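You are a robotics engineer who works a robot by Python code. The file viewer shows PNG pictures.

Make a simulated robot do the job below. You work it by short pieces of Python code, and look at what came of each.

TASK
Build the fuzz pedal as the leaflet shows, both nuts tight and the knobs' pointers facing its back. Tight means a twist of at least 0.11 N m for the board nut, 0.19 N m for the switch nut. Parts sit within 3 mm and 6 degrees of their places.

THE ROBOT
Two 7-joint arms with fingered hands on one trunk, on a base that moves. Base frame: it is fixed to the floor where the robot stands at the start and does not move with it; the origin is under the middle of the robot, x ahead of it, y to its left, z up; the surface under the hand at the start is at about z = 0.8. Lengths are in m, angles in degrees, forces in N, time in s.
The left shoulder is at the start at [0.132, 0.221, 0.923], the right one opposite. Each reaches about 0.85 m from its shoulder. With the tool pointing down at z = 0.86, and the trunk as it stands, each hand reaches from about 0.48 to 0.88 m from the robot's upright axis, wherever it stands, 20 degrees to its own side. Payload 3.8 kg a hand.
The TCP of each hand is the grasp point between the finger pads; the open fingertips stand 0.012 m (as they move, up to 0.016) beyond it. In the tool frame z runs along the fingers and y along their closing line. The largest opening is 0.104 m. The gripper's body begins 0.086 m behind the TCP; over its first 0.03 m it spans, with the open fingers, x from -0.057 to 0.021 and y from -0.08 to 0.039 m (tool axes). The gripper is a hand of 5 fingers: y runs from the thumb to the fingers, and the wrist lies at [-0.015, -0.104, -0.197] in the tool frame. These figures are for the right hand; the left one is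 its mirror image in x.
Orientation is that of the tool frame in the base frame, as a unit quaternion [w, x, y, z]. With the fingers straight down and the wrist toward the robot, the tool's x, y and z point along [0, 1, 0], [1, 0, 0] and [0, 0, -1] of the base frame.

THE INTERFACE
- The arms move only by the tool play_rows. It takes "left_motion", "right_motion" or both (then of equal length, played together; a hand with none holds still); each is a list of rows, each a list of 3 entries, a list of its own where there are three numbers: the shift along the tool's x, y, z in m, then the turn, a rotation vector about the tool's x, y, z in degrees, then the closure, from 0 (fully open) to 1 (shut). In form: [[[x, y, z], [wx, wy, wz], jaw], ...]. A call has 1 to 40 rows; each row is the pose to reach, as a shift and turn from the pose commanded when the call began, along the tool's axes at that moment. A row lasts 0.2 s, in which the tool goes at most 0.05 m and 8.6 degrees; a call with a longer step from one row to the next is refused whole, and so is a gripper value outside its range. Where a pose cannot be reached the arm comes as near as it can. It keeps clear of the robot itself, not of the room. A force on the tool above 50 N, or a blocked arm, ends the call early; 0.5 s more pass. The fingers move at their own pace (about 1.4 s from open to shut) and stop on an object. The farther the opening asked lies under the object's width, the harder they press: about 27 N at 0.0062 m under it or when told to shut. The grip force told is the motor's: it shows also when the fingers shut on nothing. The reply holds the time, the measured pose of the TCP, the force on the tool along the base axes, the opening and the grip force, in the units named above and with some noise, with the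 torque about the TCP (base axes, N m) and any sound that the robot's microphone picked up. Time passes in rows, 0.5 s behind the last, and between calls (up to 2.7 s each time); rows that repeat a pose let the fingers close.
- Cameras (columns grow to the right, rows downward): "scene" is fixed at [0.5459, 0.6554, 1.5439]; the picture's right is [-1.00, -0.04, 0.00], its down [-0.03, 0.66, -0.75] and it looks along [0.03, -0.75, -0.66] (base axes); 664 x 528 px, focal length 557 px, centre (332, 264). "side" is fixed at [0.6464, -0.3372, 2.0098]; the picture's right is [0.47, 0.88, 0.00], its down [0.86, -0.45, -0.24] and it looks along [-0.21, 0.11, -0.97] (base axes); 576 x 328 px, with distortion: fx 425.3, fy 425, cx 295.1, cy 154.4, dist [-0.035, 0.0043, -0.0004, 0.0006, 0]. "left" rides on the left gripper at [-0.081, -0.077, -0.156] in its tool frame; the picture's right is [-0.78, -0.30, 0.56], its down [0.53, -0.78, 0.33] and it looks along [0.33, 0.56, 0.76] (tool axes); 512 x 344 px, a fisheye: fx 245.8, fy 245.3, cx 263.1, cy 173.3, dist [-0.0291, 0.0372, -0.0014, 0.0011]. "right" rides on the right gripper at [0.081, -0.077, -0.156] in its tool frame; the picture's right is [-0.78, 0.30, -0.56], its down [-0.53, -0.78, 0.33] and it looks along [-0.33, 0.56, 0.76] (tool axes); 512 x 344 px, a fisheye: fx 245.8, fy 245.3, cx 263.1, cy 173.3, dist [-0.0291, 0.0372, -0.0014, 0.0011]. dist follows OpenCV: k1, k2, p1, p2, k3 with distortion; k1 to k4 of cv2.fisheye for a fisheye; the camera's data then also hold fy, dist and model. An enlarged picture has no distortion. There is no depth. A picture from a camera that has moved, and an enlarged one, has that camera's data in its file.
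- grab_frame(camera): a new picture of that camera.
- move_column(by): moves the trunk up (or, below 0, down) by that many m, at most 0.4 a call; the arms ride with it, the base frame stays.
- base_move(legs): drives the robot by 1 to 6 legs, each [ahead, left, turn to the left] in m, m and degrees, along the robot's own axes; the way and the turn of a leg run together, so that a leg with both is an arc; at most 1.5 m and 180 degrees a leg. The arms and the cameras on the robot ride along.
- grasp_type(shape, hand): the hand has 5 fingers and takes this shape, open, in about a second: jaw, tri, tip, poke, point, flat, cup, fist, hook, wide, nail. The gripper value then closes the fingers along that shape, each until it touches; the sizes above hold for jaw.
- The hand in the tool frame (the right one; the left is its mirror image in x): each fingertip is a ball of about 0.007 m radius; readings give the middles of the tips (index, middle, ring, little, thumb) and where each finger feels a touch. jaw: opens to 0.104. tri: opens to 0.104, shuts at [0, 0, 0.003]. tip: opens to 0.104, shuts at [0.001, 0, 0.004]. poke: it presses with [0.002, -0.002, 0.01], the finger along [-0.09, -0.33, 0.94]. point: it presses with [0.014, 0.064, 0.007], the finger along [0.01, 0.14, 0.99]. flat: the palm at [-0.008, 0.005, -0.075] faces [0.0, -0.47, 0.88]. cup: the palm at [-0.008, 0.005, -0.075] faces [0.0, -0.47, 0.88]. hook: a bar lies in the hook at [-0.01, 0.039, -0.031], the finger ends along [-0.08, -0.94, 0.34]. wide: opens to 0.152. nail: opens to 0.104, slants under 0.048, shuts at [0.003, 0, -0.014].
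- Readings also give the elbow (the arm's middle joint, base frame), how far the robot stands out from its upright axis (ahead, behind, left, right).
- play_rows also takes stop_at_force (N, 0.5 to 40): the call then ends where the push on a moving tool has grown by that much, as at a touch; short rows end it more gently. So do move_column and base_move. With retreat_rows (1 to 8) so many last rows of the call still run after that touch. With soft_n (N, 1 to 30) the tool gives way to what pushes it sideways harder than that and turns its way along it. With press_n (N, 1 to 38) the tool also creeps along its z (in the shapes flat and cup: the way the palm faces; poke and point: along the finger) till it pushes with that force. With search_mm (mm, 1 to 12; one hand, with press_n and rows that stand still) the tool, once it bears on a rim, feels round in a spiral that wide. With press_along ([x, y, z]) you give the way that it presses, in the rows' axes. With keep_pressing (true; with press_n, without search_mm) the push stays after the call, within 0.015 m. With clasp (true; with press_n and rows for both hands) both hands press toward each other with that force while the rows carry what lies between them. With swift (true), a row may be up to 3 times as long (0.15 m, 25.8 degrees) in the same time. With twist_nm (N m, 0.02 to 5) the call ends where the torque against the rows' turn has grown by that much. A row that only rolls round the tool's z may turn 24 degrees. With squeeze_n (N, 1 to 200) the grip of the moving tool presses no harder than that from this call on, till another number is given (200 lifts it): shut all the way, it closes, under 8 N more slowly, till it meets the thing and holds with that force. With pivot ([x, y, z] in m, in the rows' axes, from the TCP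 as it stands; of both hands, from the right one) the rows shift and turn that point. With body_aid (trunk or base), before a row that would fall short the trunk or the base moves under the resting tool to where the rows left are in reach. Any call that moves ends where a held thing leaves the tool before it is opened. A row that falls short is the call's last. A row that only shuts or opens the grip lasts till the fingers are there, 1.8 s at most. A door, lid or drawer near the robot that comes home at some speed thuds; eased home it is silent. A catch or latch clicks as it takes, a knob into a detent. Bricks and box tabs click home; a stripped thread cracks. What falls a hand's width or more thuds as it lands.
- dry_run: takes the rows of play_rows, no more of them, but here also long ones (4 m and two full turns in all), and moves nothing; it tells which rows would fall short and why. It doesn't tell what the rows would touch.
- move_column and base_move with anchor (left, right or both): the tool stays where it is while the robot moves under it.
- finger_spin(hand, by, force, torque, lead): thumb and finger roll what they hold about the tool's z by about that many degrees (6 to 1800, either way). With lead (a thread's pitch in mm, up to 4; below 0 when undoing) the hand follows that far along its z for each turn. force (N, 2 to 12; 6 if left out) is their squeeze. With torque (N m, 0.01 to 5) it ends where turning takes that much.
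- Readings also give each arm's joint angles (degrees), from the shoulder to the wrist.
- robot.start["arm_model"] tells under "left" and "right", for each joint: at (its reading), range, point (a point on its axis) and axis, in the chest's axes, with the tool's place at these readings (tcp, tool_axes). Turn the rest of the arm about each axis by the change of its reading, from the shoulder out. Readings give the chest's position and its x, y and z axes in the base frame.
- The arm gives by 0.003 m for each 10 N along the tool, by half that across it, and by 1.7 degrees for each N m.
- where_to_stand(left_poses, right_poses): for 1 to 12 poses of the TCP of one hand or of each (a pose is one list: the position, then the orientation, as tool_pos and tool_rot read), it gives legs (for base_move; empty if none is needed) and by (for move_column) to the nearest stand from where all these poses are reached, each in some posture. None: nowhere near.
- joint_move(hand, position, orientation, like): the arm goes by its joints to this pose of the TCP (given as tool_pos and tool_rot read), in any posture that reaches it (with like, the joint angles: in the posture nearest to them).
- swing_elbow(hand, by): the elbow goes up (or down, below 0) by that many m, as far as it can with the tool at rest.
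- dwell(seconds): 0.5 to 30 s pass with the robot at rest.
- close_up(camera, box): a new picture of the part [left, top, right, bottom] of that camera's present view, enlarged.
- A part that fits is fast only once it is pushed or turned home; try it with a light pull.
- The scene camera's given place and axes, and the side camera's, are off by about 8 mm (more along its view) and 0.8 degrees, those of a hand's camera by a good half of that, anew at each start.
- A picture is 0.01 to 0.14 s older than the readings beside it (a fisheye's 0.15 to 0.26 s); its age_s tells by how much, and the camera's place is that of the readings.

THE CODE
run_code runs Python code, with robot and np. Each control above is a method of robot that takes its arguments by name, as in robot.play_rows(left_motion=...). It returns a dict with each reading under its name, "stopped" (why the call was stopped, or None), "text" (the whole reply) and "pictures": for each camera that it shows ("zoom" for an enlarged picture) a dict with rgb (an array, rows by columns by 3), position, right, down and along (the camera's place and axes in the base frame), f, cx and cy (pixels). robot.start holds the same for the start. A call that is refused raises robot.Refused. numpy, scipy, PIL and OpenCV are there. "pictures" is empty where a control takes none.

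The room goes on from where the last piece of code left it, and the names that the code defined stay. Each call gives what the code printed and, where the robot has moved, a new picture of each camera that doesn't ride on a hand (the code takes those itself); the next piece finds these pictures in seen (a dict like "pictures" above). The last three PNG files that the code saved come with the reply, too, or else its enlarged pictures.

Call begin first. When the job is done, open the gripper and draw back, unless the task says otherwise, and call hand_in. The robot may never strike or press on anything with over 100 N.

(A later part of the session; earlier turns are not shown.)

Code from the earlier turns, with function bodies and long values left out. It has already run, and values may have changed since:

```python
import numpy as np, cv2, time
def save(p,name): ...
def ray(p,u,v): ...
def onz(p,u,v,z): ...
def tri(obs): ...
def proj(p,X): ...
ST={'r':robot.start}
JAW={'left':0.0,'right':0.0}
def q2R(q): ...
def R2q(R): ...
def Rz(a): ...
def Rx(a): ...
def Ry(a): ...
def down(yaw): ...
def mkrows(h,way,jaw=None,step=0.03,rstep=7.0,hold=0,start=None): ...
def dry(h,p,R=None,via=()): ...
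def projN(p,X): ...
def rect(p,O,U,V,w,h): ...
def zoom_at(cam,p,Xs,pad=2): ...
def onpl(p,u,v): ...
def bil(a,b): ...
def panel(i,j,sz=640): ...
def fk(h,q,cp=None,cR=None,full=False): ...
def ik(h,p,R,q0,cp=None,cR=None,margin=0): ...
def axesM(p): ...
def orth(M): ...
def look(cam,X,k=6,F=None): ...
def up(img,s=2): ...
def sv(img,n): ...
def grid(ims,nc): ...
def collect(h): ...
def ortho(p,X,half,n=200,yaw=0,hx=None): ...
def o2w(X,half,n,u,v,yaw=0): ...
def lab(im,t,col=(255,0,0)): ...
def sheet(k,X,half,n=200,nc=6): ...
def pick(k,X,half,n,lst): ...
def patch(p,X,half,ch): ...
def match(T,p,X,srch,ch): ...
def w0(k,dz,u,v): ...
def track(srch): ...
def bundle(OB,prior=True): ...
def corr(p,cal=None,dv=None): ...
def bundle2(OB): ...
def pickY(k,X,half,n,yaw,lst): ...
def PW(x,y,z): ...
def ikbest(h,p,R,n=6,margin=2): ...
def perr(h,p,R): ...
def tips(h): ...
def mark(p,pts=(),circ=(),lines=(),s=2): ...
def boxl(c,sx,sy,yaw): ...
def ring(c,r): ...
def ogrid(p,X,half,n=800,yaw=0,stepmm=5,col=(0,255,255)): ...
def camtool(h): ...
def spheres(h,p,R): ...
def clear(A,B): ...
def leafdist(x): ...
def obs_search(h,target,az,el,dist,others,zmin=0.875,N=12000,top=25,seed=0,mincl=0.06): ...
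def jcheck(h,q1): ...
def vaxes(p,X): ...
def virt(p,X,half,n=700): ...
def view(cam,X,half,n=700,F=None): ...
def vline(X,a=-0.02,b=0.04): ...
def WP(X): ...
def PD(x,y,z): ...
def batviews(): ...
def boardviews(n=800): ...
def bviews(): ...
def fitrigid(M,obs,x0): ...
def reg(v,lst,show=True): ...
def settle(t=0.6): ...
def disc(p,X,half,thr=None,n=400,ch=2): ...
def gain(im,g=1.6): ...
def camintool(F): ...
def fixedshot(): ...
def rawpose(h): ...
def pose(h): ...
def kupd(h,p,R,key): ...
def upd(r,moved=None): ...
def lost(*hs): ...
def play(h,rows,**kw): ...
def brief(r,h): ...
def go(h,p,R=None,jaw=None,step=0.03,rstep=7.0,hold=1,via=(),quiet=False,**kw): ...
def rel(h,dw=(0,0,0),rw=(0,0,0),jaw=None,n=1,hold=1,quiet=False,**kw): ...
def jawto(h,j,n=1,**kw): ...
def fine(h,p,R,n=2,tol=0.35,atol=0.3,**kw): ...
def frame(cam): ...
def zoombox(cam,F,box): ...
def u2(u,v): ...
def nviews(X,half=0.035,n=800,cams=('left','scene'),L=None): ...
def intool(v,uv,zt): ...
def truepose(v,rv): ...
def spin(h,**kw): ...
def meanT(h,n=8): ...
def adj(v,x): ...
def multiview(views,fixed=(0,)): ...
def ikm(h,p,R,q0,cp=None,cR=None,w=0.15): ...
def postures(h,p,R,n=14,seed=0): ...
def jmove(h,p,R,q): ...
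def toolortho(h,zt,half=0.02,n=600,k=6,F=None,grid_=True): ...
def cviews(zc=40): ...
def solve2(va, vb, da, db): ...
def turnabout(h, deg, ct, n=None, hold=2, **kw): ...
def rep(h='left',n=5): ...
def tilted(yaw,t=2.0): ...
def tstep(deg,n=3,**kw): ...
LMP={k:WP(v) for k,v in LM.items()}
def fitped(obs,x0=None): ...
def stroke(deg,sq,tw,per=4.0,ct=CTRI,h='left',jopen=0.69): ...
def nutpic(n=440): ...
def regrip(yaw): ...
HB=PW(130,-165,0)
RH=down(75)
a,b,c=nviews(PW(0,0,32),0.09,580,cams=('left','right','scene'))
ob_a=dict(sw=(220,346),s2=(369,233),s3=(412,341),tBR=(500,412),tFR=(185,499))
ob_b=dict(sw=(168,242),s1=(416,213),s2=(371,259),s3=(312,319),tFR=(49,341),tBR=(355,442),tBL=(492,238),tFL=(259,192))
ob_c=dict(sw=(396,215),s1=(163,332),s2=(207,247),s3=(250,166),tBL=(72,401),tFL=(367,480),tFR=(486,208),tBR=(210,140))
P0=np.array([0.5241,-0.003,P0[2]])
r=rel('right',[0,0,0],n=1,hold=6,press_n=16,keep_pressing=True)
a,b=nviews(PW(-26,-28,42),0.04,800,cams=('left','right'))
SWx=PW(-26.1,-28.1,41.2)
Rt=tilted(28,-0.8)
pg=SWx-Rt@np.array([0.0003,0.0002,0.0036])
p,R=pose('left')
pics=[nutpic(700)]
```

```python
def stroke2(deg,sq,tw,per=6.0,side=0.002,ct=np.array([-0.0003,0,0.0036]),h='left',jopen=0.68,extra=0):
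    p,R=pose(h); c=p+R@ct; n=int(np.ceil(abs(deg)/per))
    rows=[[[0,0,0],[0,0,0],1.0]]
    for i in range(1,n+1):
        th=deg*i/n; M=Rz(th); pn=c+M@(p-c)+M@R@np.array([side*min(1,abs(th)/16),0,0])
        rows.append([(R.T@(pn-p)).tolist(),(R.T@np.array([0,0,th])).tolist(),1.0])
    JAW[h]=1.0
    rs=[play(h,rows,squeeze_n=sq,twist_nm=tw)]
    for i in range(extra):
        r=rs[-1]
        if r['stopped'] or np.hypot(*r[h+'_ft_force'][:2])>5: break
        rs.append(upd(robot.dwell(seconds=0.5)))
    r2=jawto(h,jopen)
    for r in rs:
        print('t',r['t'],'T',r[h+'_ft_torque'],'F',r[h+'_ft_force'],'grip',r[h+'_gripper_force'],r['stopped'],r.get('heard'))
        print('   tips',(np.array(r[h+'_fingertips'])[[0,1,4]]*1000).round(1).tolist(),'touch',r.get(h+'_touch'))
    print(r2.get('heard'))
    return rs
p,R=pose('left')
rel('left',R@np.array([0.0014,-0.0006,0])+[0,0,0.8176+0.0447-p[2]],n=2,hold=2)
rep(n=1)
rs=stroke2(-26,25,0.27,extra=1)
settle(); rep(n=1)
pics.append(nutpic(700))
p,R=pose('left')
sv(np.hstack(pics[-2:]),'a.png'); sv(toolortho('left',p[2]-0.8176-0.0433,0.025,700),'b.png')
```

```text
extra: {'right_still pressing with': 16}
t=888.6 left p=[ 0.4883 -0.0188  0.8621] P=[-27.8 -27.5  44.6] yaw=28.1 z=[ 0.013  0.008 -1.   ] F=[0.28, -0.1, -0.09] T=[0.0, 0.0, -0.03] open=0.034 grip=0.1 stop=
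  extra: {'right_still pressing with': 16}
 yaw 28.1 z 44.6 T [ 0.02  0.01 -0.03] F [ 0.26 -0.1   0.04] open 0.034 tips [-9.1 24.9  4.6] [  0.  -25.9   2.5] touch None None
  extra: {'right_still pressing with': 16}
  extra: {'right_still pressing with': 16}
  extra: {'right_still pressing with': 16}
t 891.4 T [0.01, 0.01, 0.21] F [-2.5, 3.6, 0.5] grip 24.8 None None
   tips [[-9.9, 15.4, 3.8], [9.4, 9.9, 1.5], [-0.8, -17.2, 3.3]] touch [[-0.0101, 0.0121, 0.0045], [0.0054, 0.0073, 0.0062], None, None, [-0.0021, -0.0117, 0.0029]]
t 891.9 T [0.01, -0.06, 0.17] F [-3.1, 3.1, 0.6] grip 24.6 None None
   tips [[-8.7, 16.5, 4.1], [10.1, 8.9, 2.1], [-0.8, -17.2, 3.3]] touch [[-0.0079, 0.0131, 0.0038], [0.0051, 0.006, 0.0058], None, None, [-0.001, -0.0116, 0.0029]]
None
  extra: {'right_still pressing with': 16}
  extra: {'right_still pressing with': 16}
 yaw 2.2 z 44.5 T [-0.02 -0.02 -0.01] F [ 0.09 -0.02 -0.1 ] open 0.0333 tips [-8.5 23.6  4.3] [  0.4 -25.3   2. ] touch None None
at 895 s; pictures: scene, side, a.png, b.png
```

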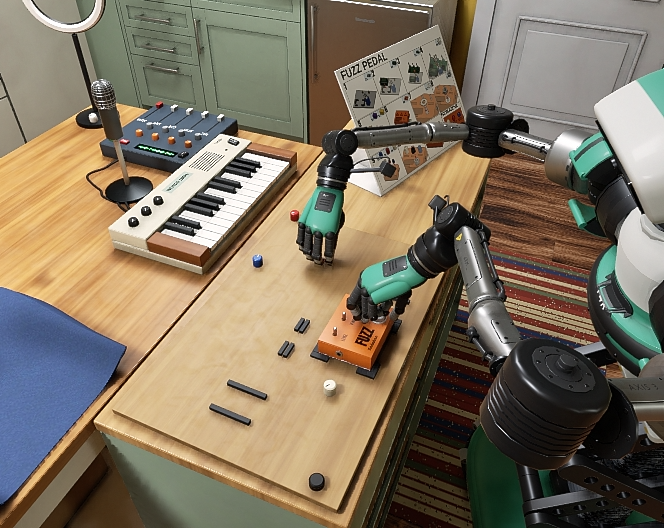

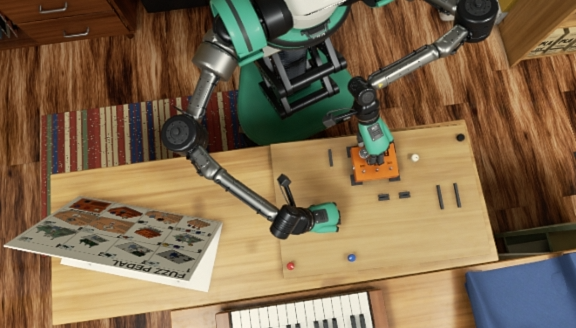

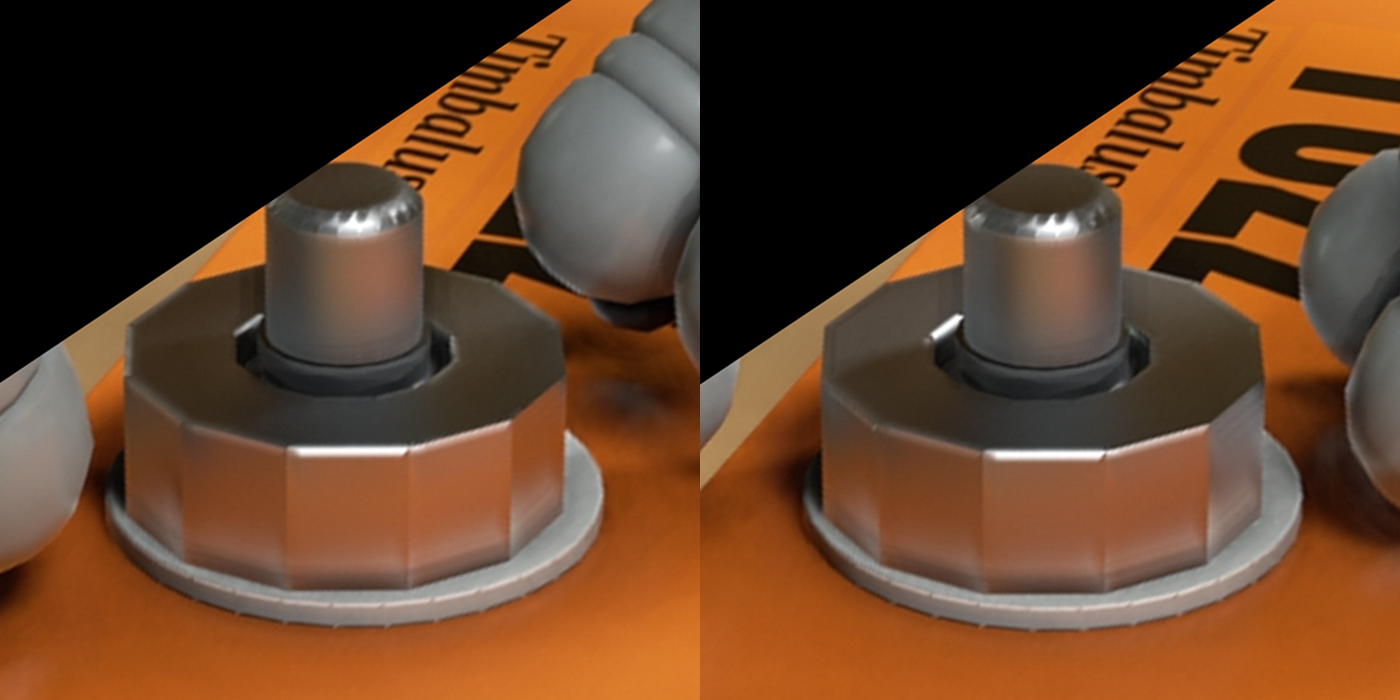

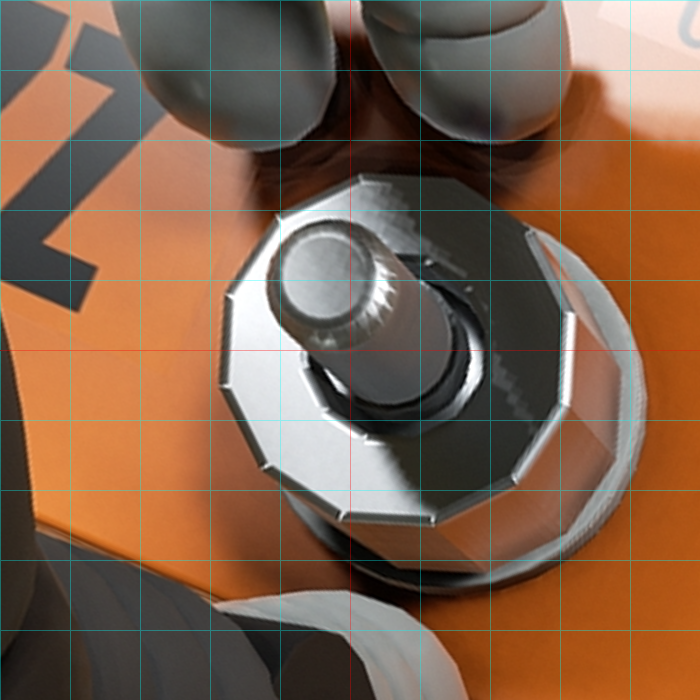

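```python
p,R=pose('left')
c=p+R@np.array([-0.0033,0.0002,p[2]-0.8176-0.0433]); print(WP(c))
SWx=np.array([*(c[:2]+PW(-26.9,-28.2,0)[:2])/2,0.8176+0.0410])
def regrip(yaw,ct=(0.0,0.0,0.0036),tilt=-0.8):
    Rt=tilted(yaw,tilt); pg=SWx-Rt@np.array(ct)
    p,R=pose('left')
    go('left',pg+[0,0,0.002],Rt,via=[(p+[0,0,0.002],R)],jaw=0.67,rstep=6,hold=1,quiet=True)
    go('left',pg,Rt,step=0.001,hold=2)
    rep(n=1)
regrip(27)
p,R=pose('left'); t0=toolortho('left',p[2]-0.8176-0.0433,0.025,700)
rs=stroke2(-32,200,0.32,per=8,side=0.001,ct=np.array([0,0,0.0036]))
settle(); rep(n=1)
pics.append(nutpic(700))
p,R=pose('left')
sv(np.hstack(pics[-2:]),'a.png'); sv(np.hstack([t0,toolortho('left',p[2]-0.8176-0.0433,0.025,700)]),'b.png')
```

```text
[-27.0094 -28.19    43.3177]
  extra: {'right_still pressing with': 16}
  extra: {'right_still pressing with': 16}
t=898.0 left p=[ 0.4889 -0.0198  0.8623] P=[-26.9 -28.3  44.7] yaw=26.9 z=[ 0.014  0.005 -1.   ] F=[0.28, -0.1, -0.22] T=[-0.02, -0.01, 0.01] open=0.0335 grip=0.1 stop=
  extra: {'right_still pressing with': 16}
 yaw 26.9 z 44.7 T [-0.02 -0.01 -0.03] F [ 0.45 -0.25  0.01] open 0.0335 tips [-8.5 23.6  4.3] [  0.4 -25.3   2. ] touch None None
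  extra: {'right_still pressing with': 16}
  extra: {'right_still pressing with': 16}
t 900.4 T [0.08, -0.06, 0.2] F [0.6, 8.4, -0.7] grip 27.4 None None
   tips [[-12.6, 13.9, 4.0], [8.1, 10.5, 3.6], [-4.8, -18.3, 3.0]] touch [[-0.0105, 0.011, 0.0041], [0.0042, 0.0074, 0.0077], None, None, [-0.0038, -0.0129, 0.0031]]
None
  extra: {'right_still pressing with': 16}
  extra: {'right_still pressing with': 16}
 yaw -5.1 z 44.8 T [0.03 0.01 0.05] F [ 0.09 -0.44 -0.46] open 0.0334 tips [-8.9 24.1  3.9] [ -0.6 -25.    2.7] touch None None
at 904 s; pictures: scene, side, a.png, b.png
```

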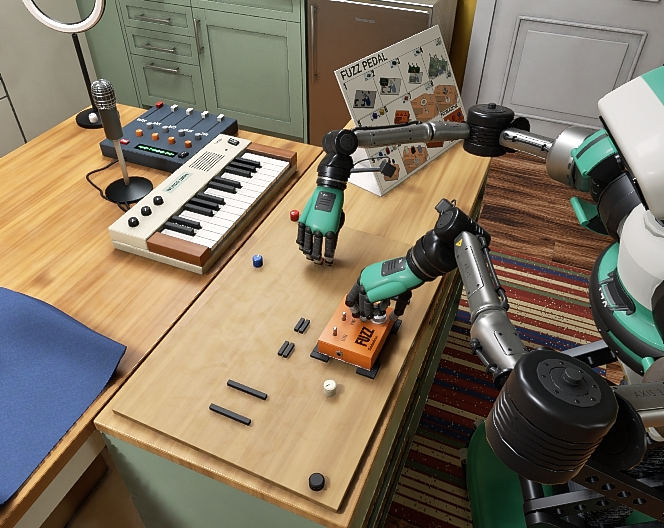

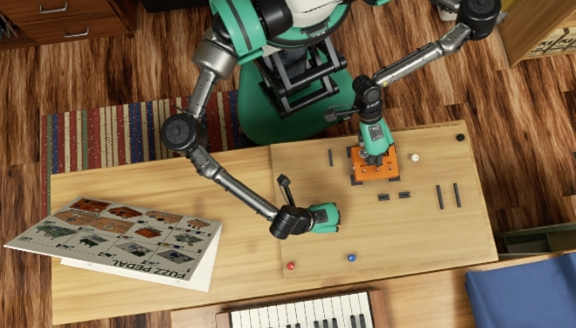

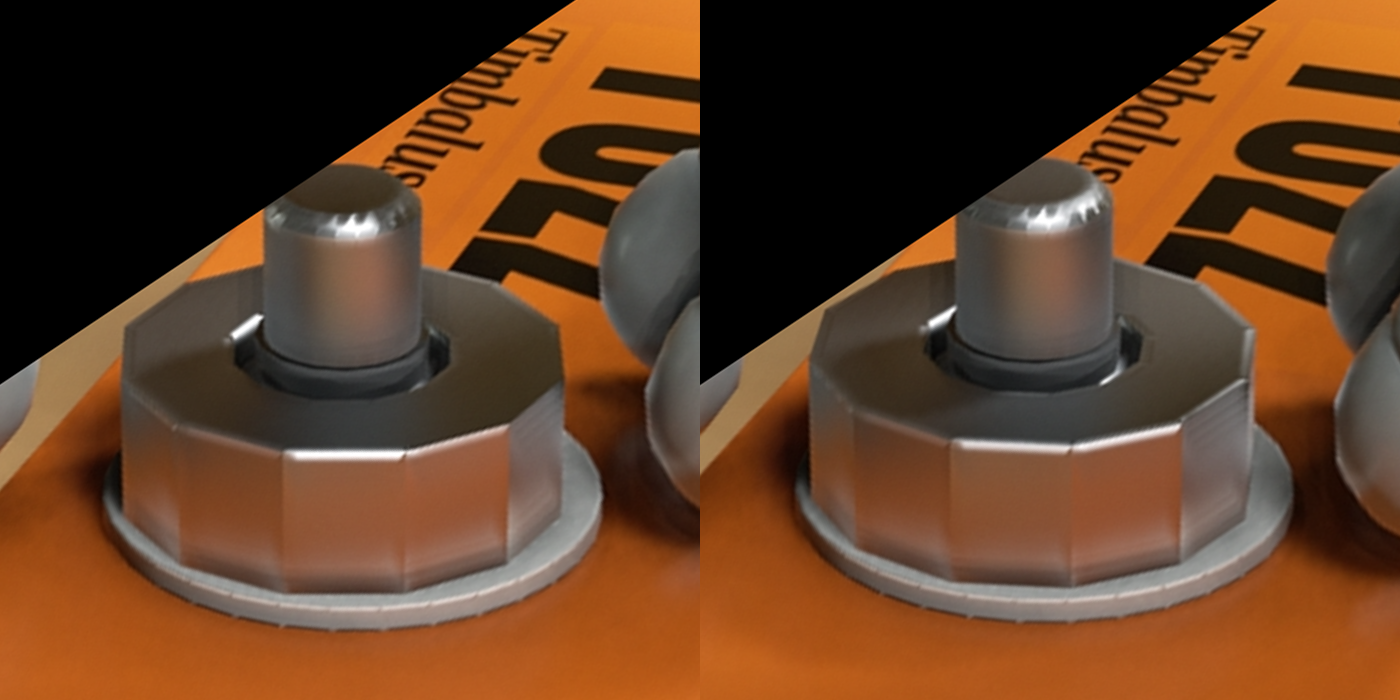

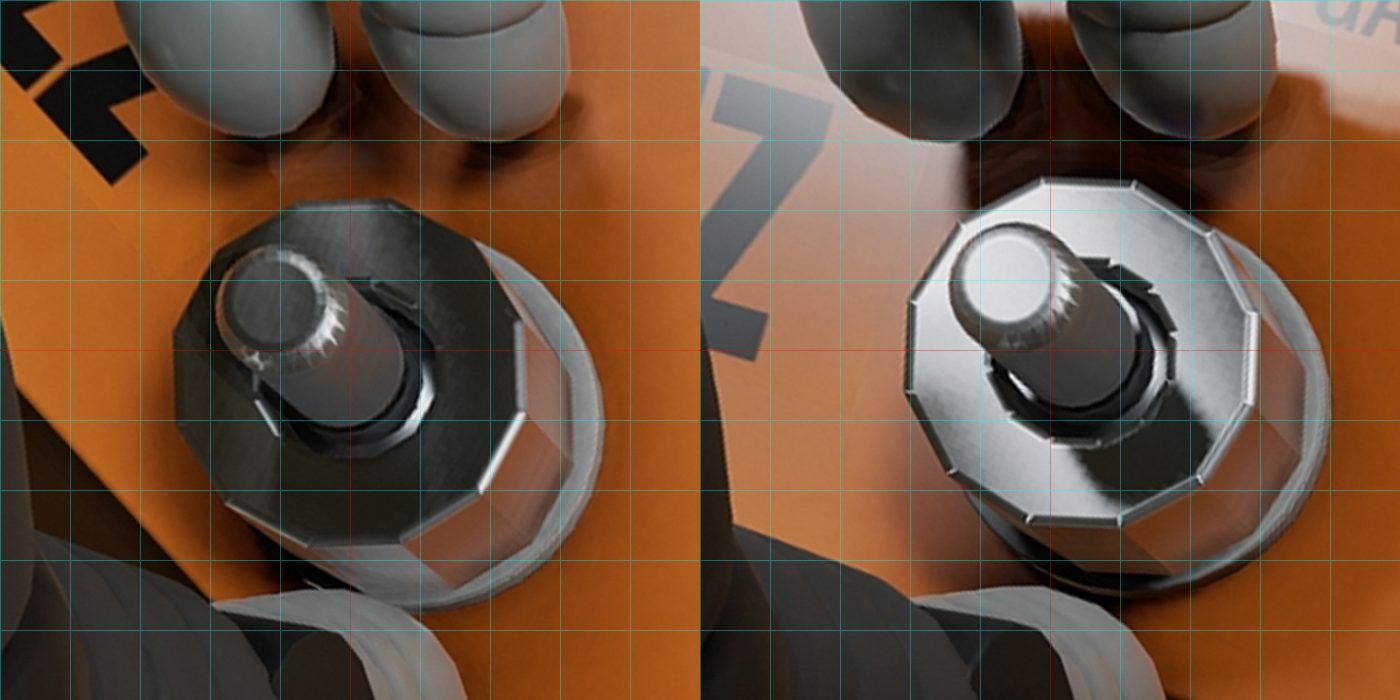

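```python
p,R=pose('left')
c=p+R@np.array([-0.0022,-0.0002,p[2]-0.8176-0.0433]); print(WP(c))
SWx=np.array([*(c[:2]+SWx[:2])/2,0.8176+0.0411])
regrip(22,ct=(0.0003,0.0003,0.0036))
p,R=pose('left'); t0=toolortho('left',p[2]-0.8176-0.0433,0.025,700)
rs=stroke2(-30,200,0.28,per=7.5,side=0.0002,ct=np.array([0.0003,0,0.0036]))
settle(); rep(n=1)
pics.append(nutpic(700))
p,R=pose('left')
sv(np.hstack(pics[-2:]),'a.png'); sv(np.hstack([t0,toolortho('left',p[2]-0.8176-0.0433,0.025,700)]),'b.png')
```

```text
[-27.1728 -28.2589  43.3118]
  extra: {'right_still pressing with': 16}
  extra: {'right_still pressing with': 16}
t=907.4 left p=[ 0.4883 -0.0202  0.8622] P=[-27.3 -28.9  44.6] yaw=22.0 z=[ 0.013  0.004 -1.   ] F=[0.12, 0.14, -0.19] T=[0.02, 0.0, -0.01] open=0.0334 grip=0.0 stop=
  extra: {'right_still pressing with': 16}
 yaw 22.0 z 44.6 T [-0.01  0.    0.03] F [ 0.07  0.1  -0.08] open 0.0334 tips [-8.1 23.7  3.7] [ -0.6 -25.    2.7] touch None None
  extra: {'right_still pressing with': 16}
  extra: {'right_still pressing with': 16}
t 909.8 T [0.01, -0.06, 0.14] F [-0.5, 0.2, 0.2] grip 26.6 None None
   tips [[-8.6, 14.6, 3.8], [9.7, 15.0, 4.4], [-6.9, -15.5, 2.1]] touch [[-0.0063, 0.0108, 0.0044], [0.007, 0.0101, 0.0055], None, None, [-0.0041, -0.0107, 0.0025]]
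None
  extra: {'right_still pressing with': 16}
  extra: {'right_still pressing with': 16}
 yaw -7.9 z 44.9 T [-0.04  0.01 -0.04] F [-0.05  0.16 -0.18] open 0.0341 tips [-8.8 24.2  4.7] [  0.3 -23.9   3.8] touch None None
at 912 s; pictures: scene, side, a.png, b.png
```

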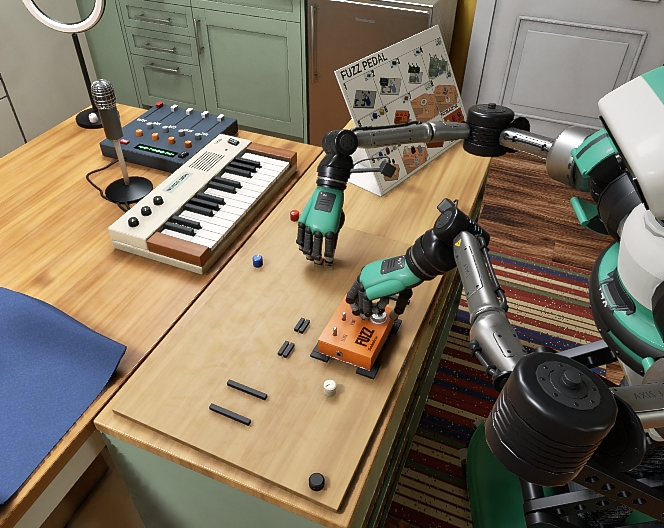

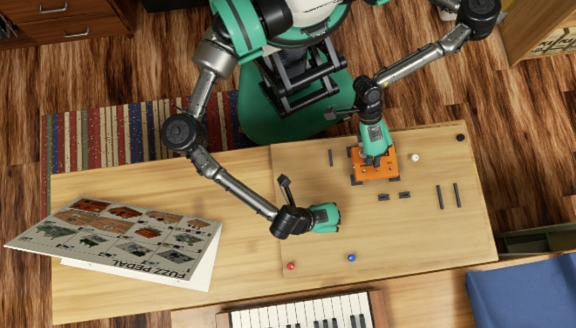

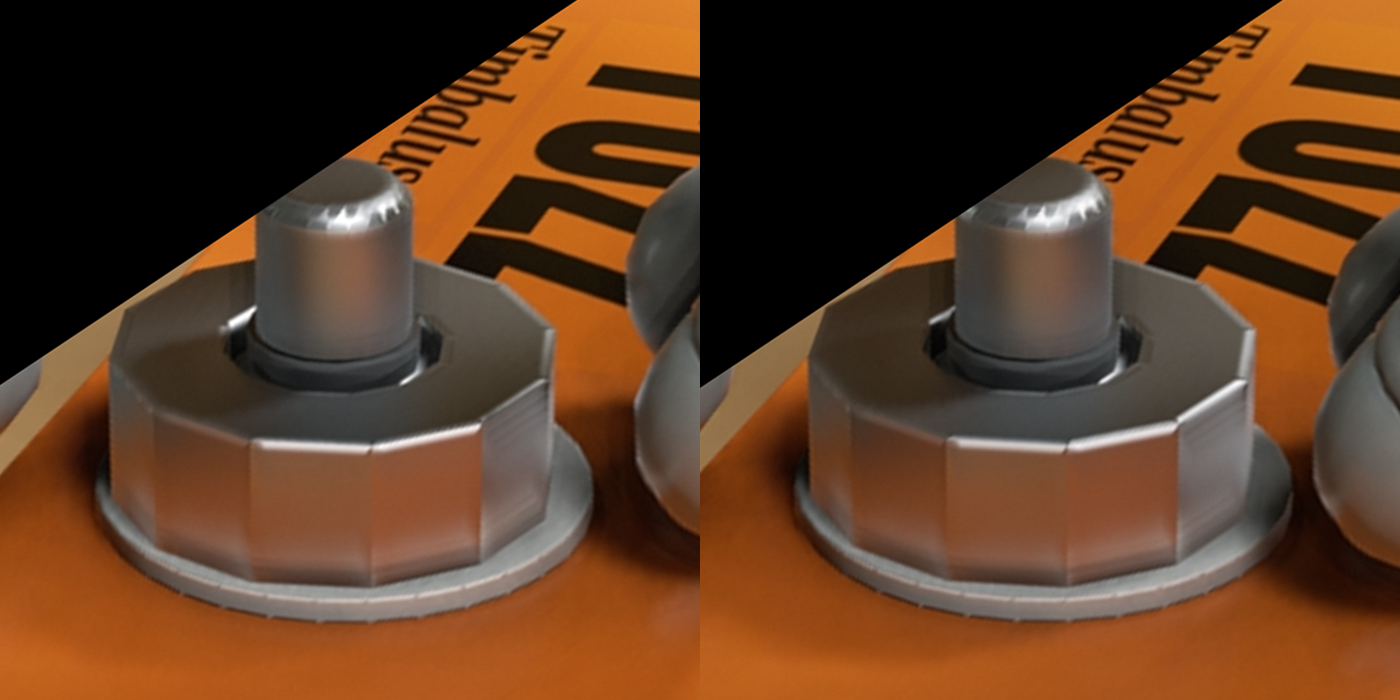

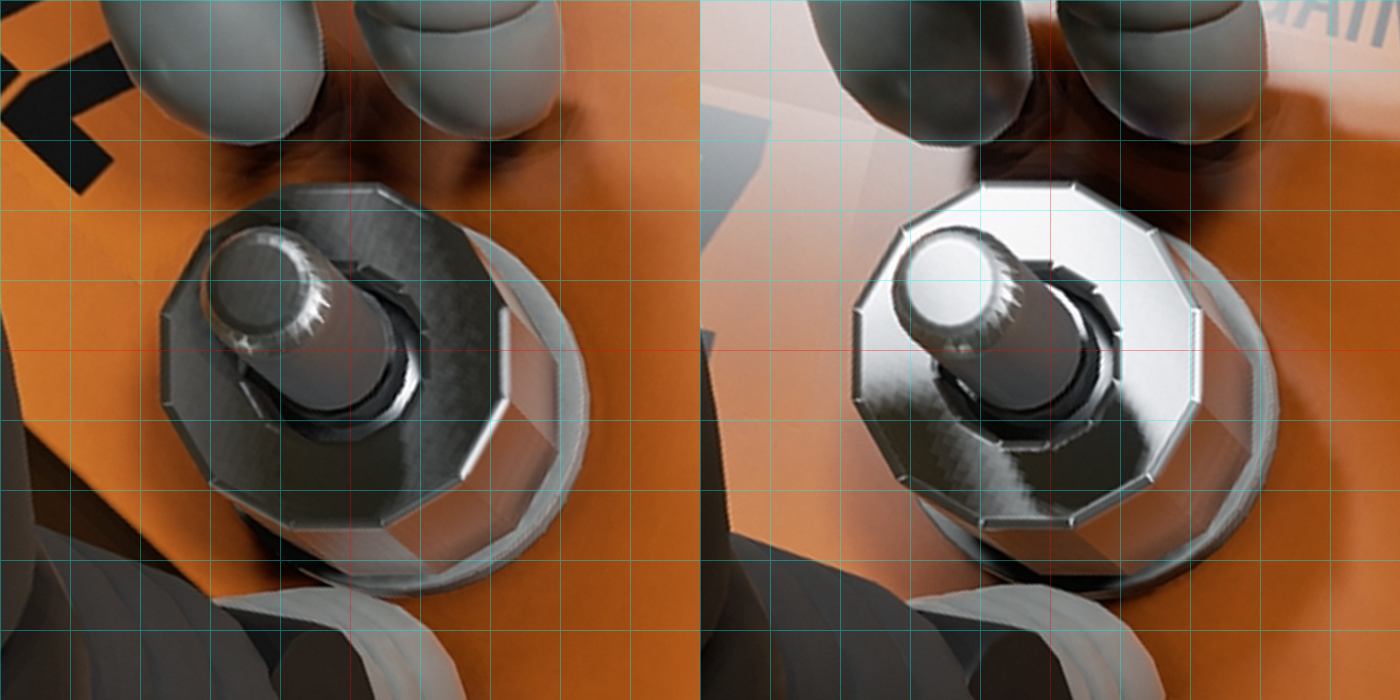

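```python
p,R=pose('left')
c=p+R@np.array([0.0015,-0.0003,p[2]-0.8176-0.0433]); print(WP(c))
SWx=np.array([*(c[:2]+SWx[:2])/2,0.8176+0.0410])
regrip(20,ct=(-0.0002,-0.0008,0.0036))
p,R=pose('left'); t0=toolortho('left',p[2]-0.8176-0.0433,0.025,700)
rs=stroke2(-30,200,0.24,per=8,side=0.0012,ct=np.array([0.0,0,0.0036]))
settle(); rep(n=1)
pics.append(nutpic(700))
p,R=pose('left')
sv(np.hstack(pics[-2:]),'a.png'); sv(np.hstack([t0,toolortho('left',p[2]-0.8176-0.0433,0.025,700)]),'b.png')
```

```text
[-28.0212 -27.9453  43.3122]
  extra: {'right_still pressing with': 16}
  extra: {'right_still pressing with': 16}
t=915.6 left p=[ 0.4892 -0.0192  0.8621] P=[-26.7 -27.6  44.5] yaw=20.0 z=[ 0.013  0.005 -1.   ] F=[0.04, 0.08, 0.24] T=[0.0, 0.01, 0.0] open=0.0348 grip=0.0 stop=
  extra: {'right_still pressing with': 16}
 yaw 20.0 z 44.5 T [-0.01  0.    0.03] F [-0.24 -0.46 -0.29] open 0.0348 tips [-8.8 24.2  4.7] [  0.3 -23.9   3.8] touch None None
  extra: {'right_still pressing with': 16}
  extra: {'right_still pressing with': 16}
t 918.2 T [0.03, -0.16, 0.0] F [0.3, -1.4, -0.1] grip 26.8 None None
   tips [[-8.9, 14.1, 4.1], [14.6, 10.3, 3.2], [-3.8, -16.2, 2.1]] touch [[-0.0071, 0.012, 0.0053], [0.0121, 0.0085, 0.0107], None, None, [-0.0048, -0.0117, 0.0023]]
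None
  extra: {'right_still pressing with': 16}
  extra: {'right_still pressing with': 16}
 yaw -10.3 z 44.4 T [ 0.02 -0.01  0.02] F [ 0.18 -0.39  0.12] open 0.0346 tips [-8.6 23.3  3.6] [  0.2 -25.    1.9] touch None None
at 921 s; pictures: scene, side, a.png, b.png
```

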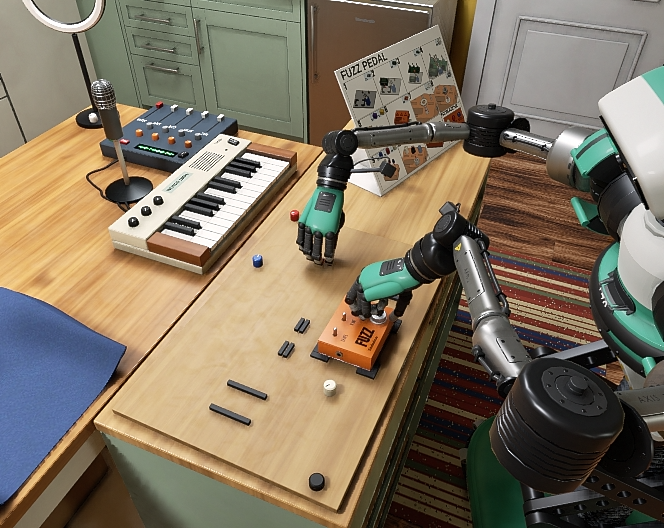

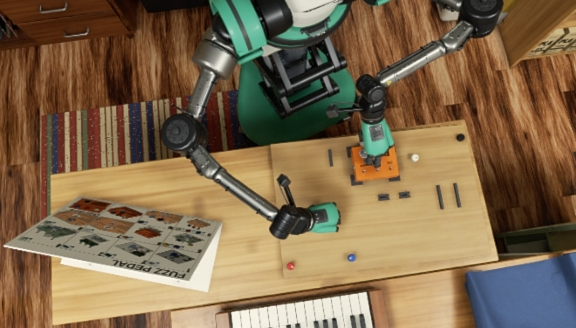

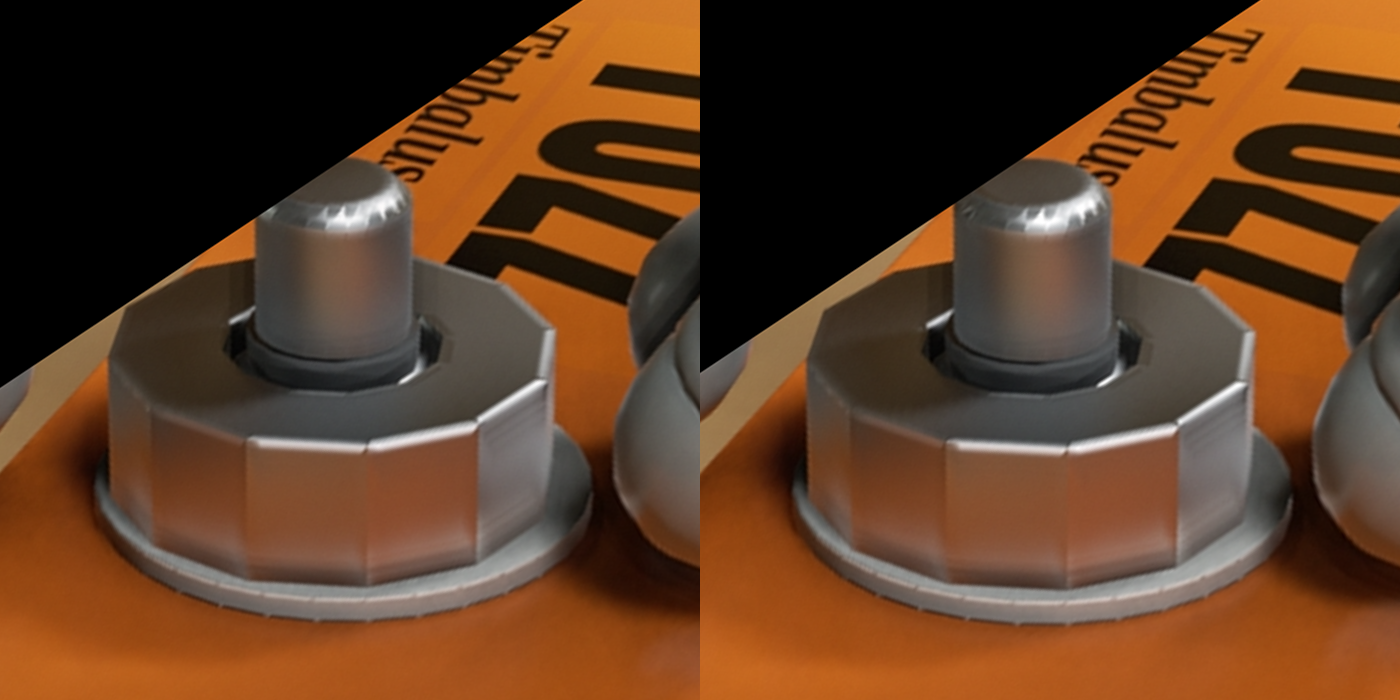

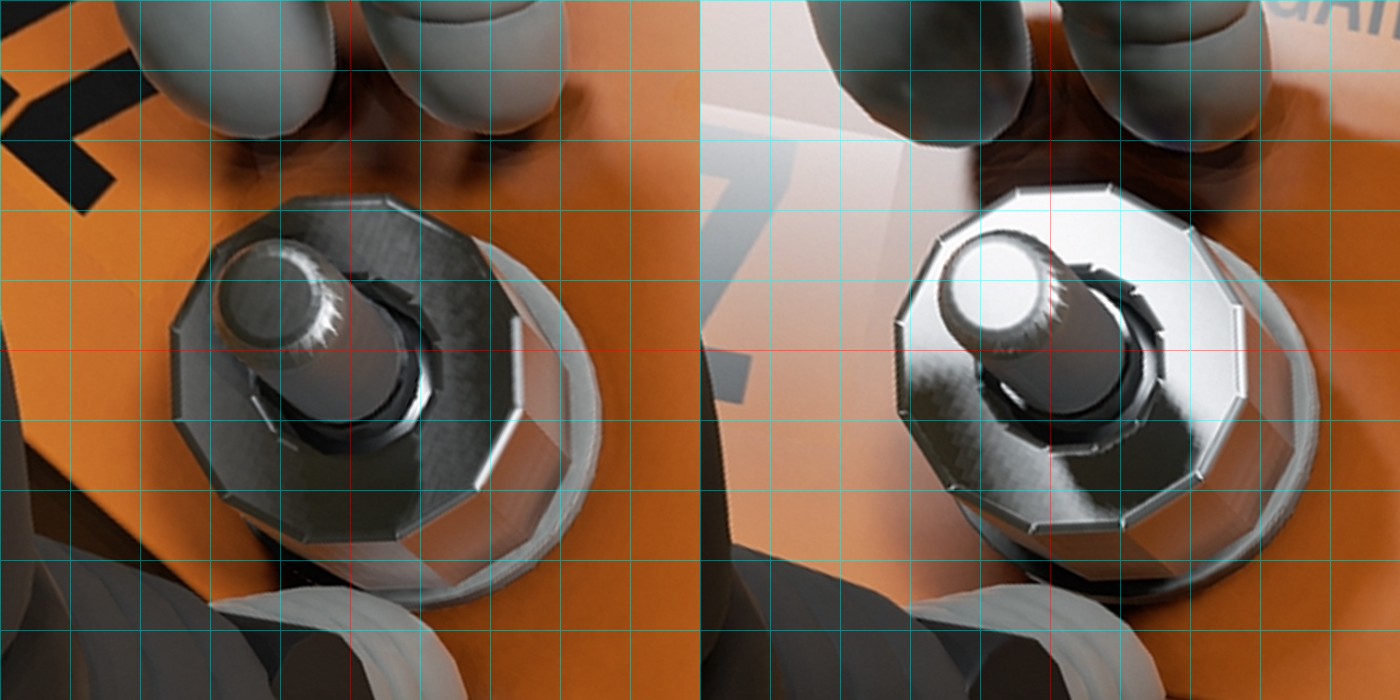

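```python
p,R=pose('left')
c=p+R@np.array([-0.0014,-0.0006,p[2]-0.8176-0.0433]); print(WP(c))
SWx=np.array([*(c[:2]+SWx[:2])/2,0.8176+0.0409]); print(WP(SWx))
rel('left',[0,0,0.04],n=4,hold=1,quiet=True)
r=robot.grasp_type(shape='tip',hand='left'); upd(r); JAW['left']=0.0
Rt=tilted(22,-1.0); pg=SWx-Rt@np.array([-0.0002,-0.0008,0.0036])
go('left',pg+[0,0,0.035],Rt,jaw=0.68,step=0.01,rstep=6,hold=3,quiet=True)
go('left',pg+[0,0,0.002],Rt,step=0.006,hold=1,quiet=True)
go('left',pg,Rt,step=0.001,hold=2)
rep(n=2)
p,R=pose('left'); t0=toolortho('left',p[2]-0.8176-0.0433,0.025,700)
pics.append(nutpic(700))
sv(np.hstack([t0,pics[-1]]),'a.png')
```

```text
[-27.6688 -27.6389  43.3035]
[-27.6057 -27.8625  40.913 ]
  extra: {'right_still pressing with': 16}
  extra: {'right_still pressing with': 16}
  extra: {'right_still pressing with': 16}
  extra: {'right_still pressing with': 16}
  extra: {'right_still pressing with': 16}
t=928.0 left p=[ 0.4889 -0.0188  0.8622] P=[-27.2 -27.4  44.6] yaw=22.1 z=[ 0.015  0.006 -1.   ] F=[0.23, 0.4, -0.15] T=[-0.01, 0.03, 0.03] open=0.0324 grip=0.0 stop=
  extra: {'right_still pressing with': 16}
  extra: {'right_still pressing with': 16}
 yaw 22.1 z 44.6 T [-0.02  -0.01  -0.015] F [0.06 0.12 0.04] open 0.0324 tips [-0.3 23.6  3.9] [ -0.1 -24.9   2.2] touch None None
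at 929 s; pictures: scene, side, a.png
```

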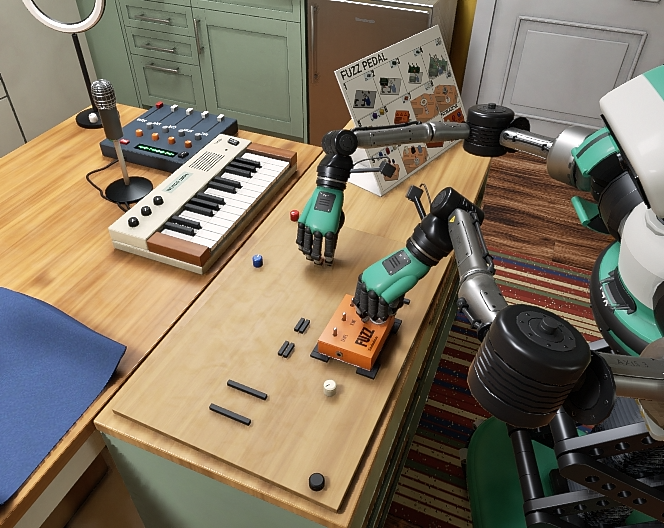

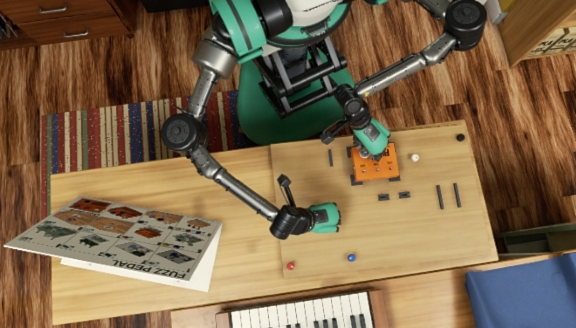

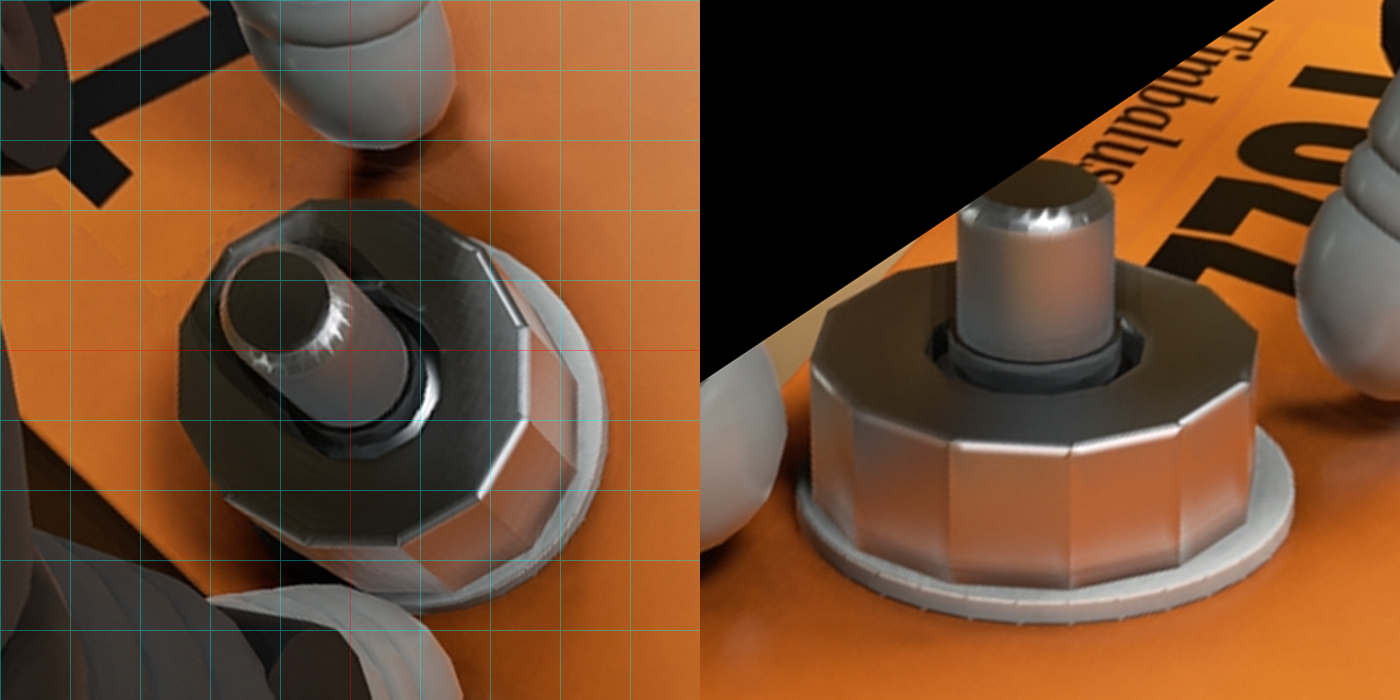

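```python
p,R=pose('left')
rel('left',R@np.array([0,-0.0005,0])+[0,0,-0.0002],n=1,hold=1,quiet=True)
r=spin('left',by=28,force=12,torque=0.25); print(r.get('heard')); print(r['text'][-300:]); print(r['right_ft_force'])
settle(); rep(n=1)
p,R=pose('left'); t0=toolortho('left',p[2]-0.8176-0.0433,0.025,700)
pics.append(nutpic(700))
sv(np.hstack([t0,pics[-1]]),'a.png')
```

```text
extra: {'right_still pressing with': 16}
  extra: {'right_still pressing with': 16, 'fingers rolled': 28.0, 'strokes': 2}
t=937.2 left p=[ 0.4882 -0.0192  0.8619] P=[-27.7 -27.9  44.3] yaw=22.3 z=[ 0.012  0.004 -1.   ] F=[-0.49, 0.33, 0.39] T=[-0.04, 0.04, 0.03] open=0.0322 grip=0.1 stop=
None
None
]
trunk travel left (down, up): [-0.124, 0.332]
robot x, y, heading: [-0.0007, -0.0002, -0.4]
stands out: [0.652, 0.322, 0.34, 0.499]
chest position: [0.0399, 0.0135, 1.0464]
chest axes: [[0.9623, -0.0111, -0.2716], [0.0075, 0.9999, -0.0142], [0.2717, 0.0116, 0.9623]]
fingers rolled: 28.0
strokes: 2
[-1.3, 0.3, 16.0]
  extra: {'right_still pressing with': 16}
  extra: {'right_still pressing with': 16}
 yaw 22.3 z 43.9 T [ 0.04  0.   -0.03] F [-0.21 -0.03 -0.18] open 0.0315 tips [-0.2 21.   3.9] [ -0.5 -23.5   1.6] touch None None
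at 938 s; pictures: scene, side, a.png
```

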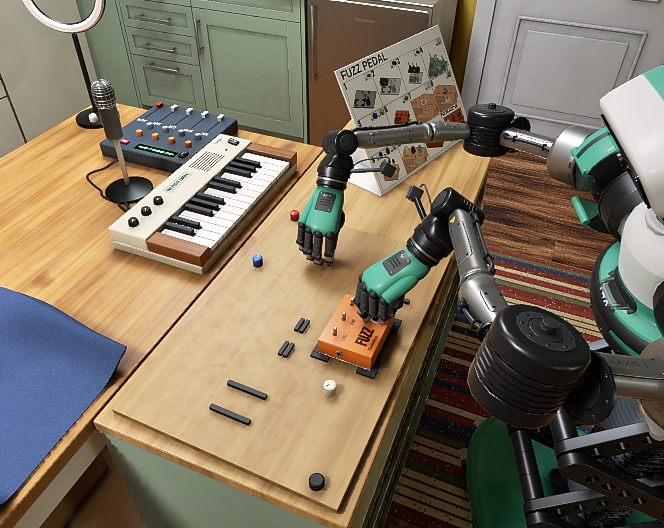

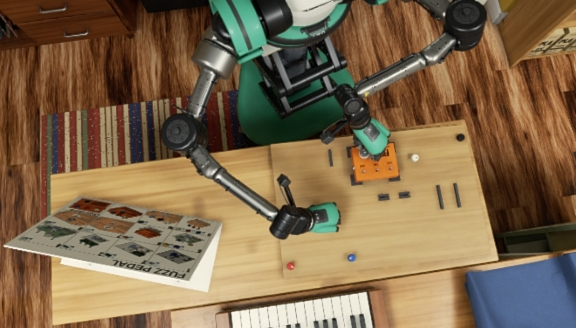

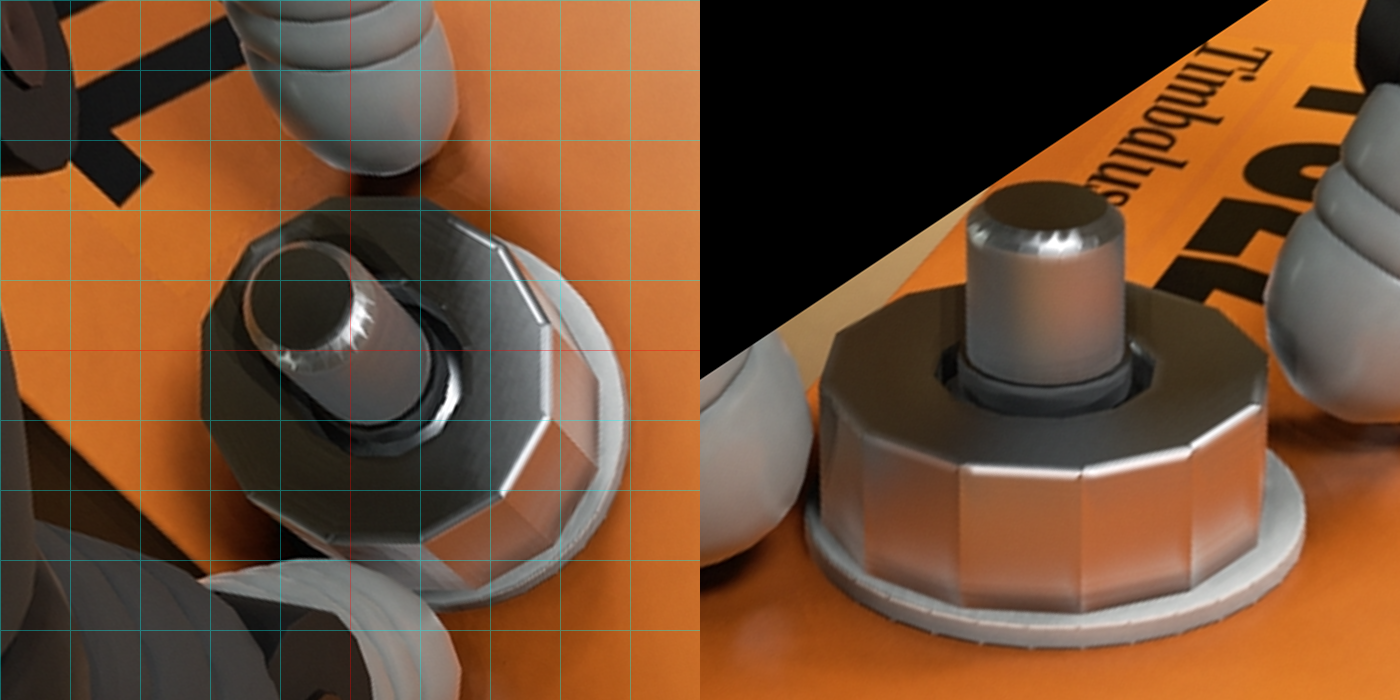

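```python
p,R=pose('left')
rel('left',R@np.array([-0.001,-0.0004,0])+[0,0,0.0002],n=1,hold=1,quiet=True)
r=spin('left',by=150,force=12,torque=0.25); print(r.get('heard')); print(r['text'][-200:]); print(r['right_ft_force'])
settle(); rep(n=1)
p,R=pose('left'); t0=toolortho('left',p[2]-0.8176-0.0433,0.025,700)
pics.append(nutpic(700))
sv(np.hstack([t0,pics[-1]]),'a.png')
```

```text
extra: {'right_still pressing with': 16}
  extra: {'right_still pressing with': 16, 'fingers rolled': 61.0, 'strokes': 2}
t=991.4 left p=[ 0.4927 -0.0069  0.8694] P=[-27.9 -14.9  51.8] yaw=39.5 z=[ 0.021  0.016 -1.   ] F=[-0.1, 0.1, 0.7] T=[0.01, 0.01, 0.01] open=0.0404 grip=0.2 stop=it turns too hard, or the strokes slip, at about 0.07 N m
it turns too hard, or the strokes slip, at about 0.07 N m
None
 1.0506]
chest axes: [[0.9639, -0.0109, -0.2659], [0.0074, 0.9999, -0.0142], [0.266, 0.0118, 0.9639]]
fingers rolled: 61.0
strokes: 2
stopped: it turns too hard, or the strokes slip, at about 0.07 N m
[0.4, -0.5, 15.8]
  extra: {'right_still pressing with': 16}
  extra: {'right_still pressing with': 16}
 yaw 40.6 z 52.6 T [-0.02  0.   -0.02] F [-0.36 -0.23  0.18] open 0.0404 tips [ 0.2 27.2  3.4] [ -0.4 -29.    2.6] touch None None
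at 992 s; pictures: scene, side, a.png
```

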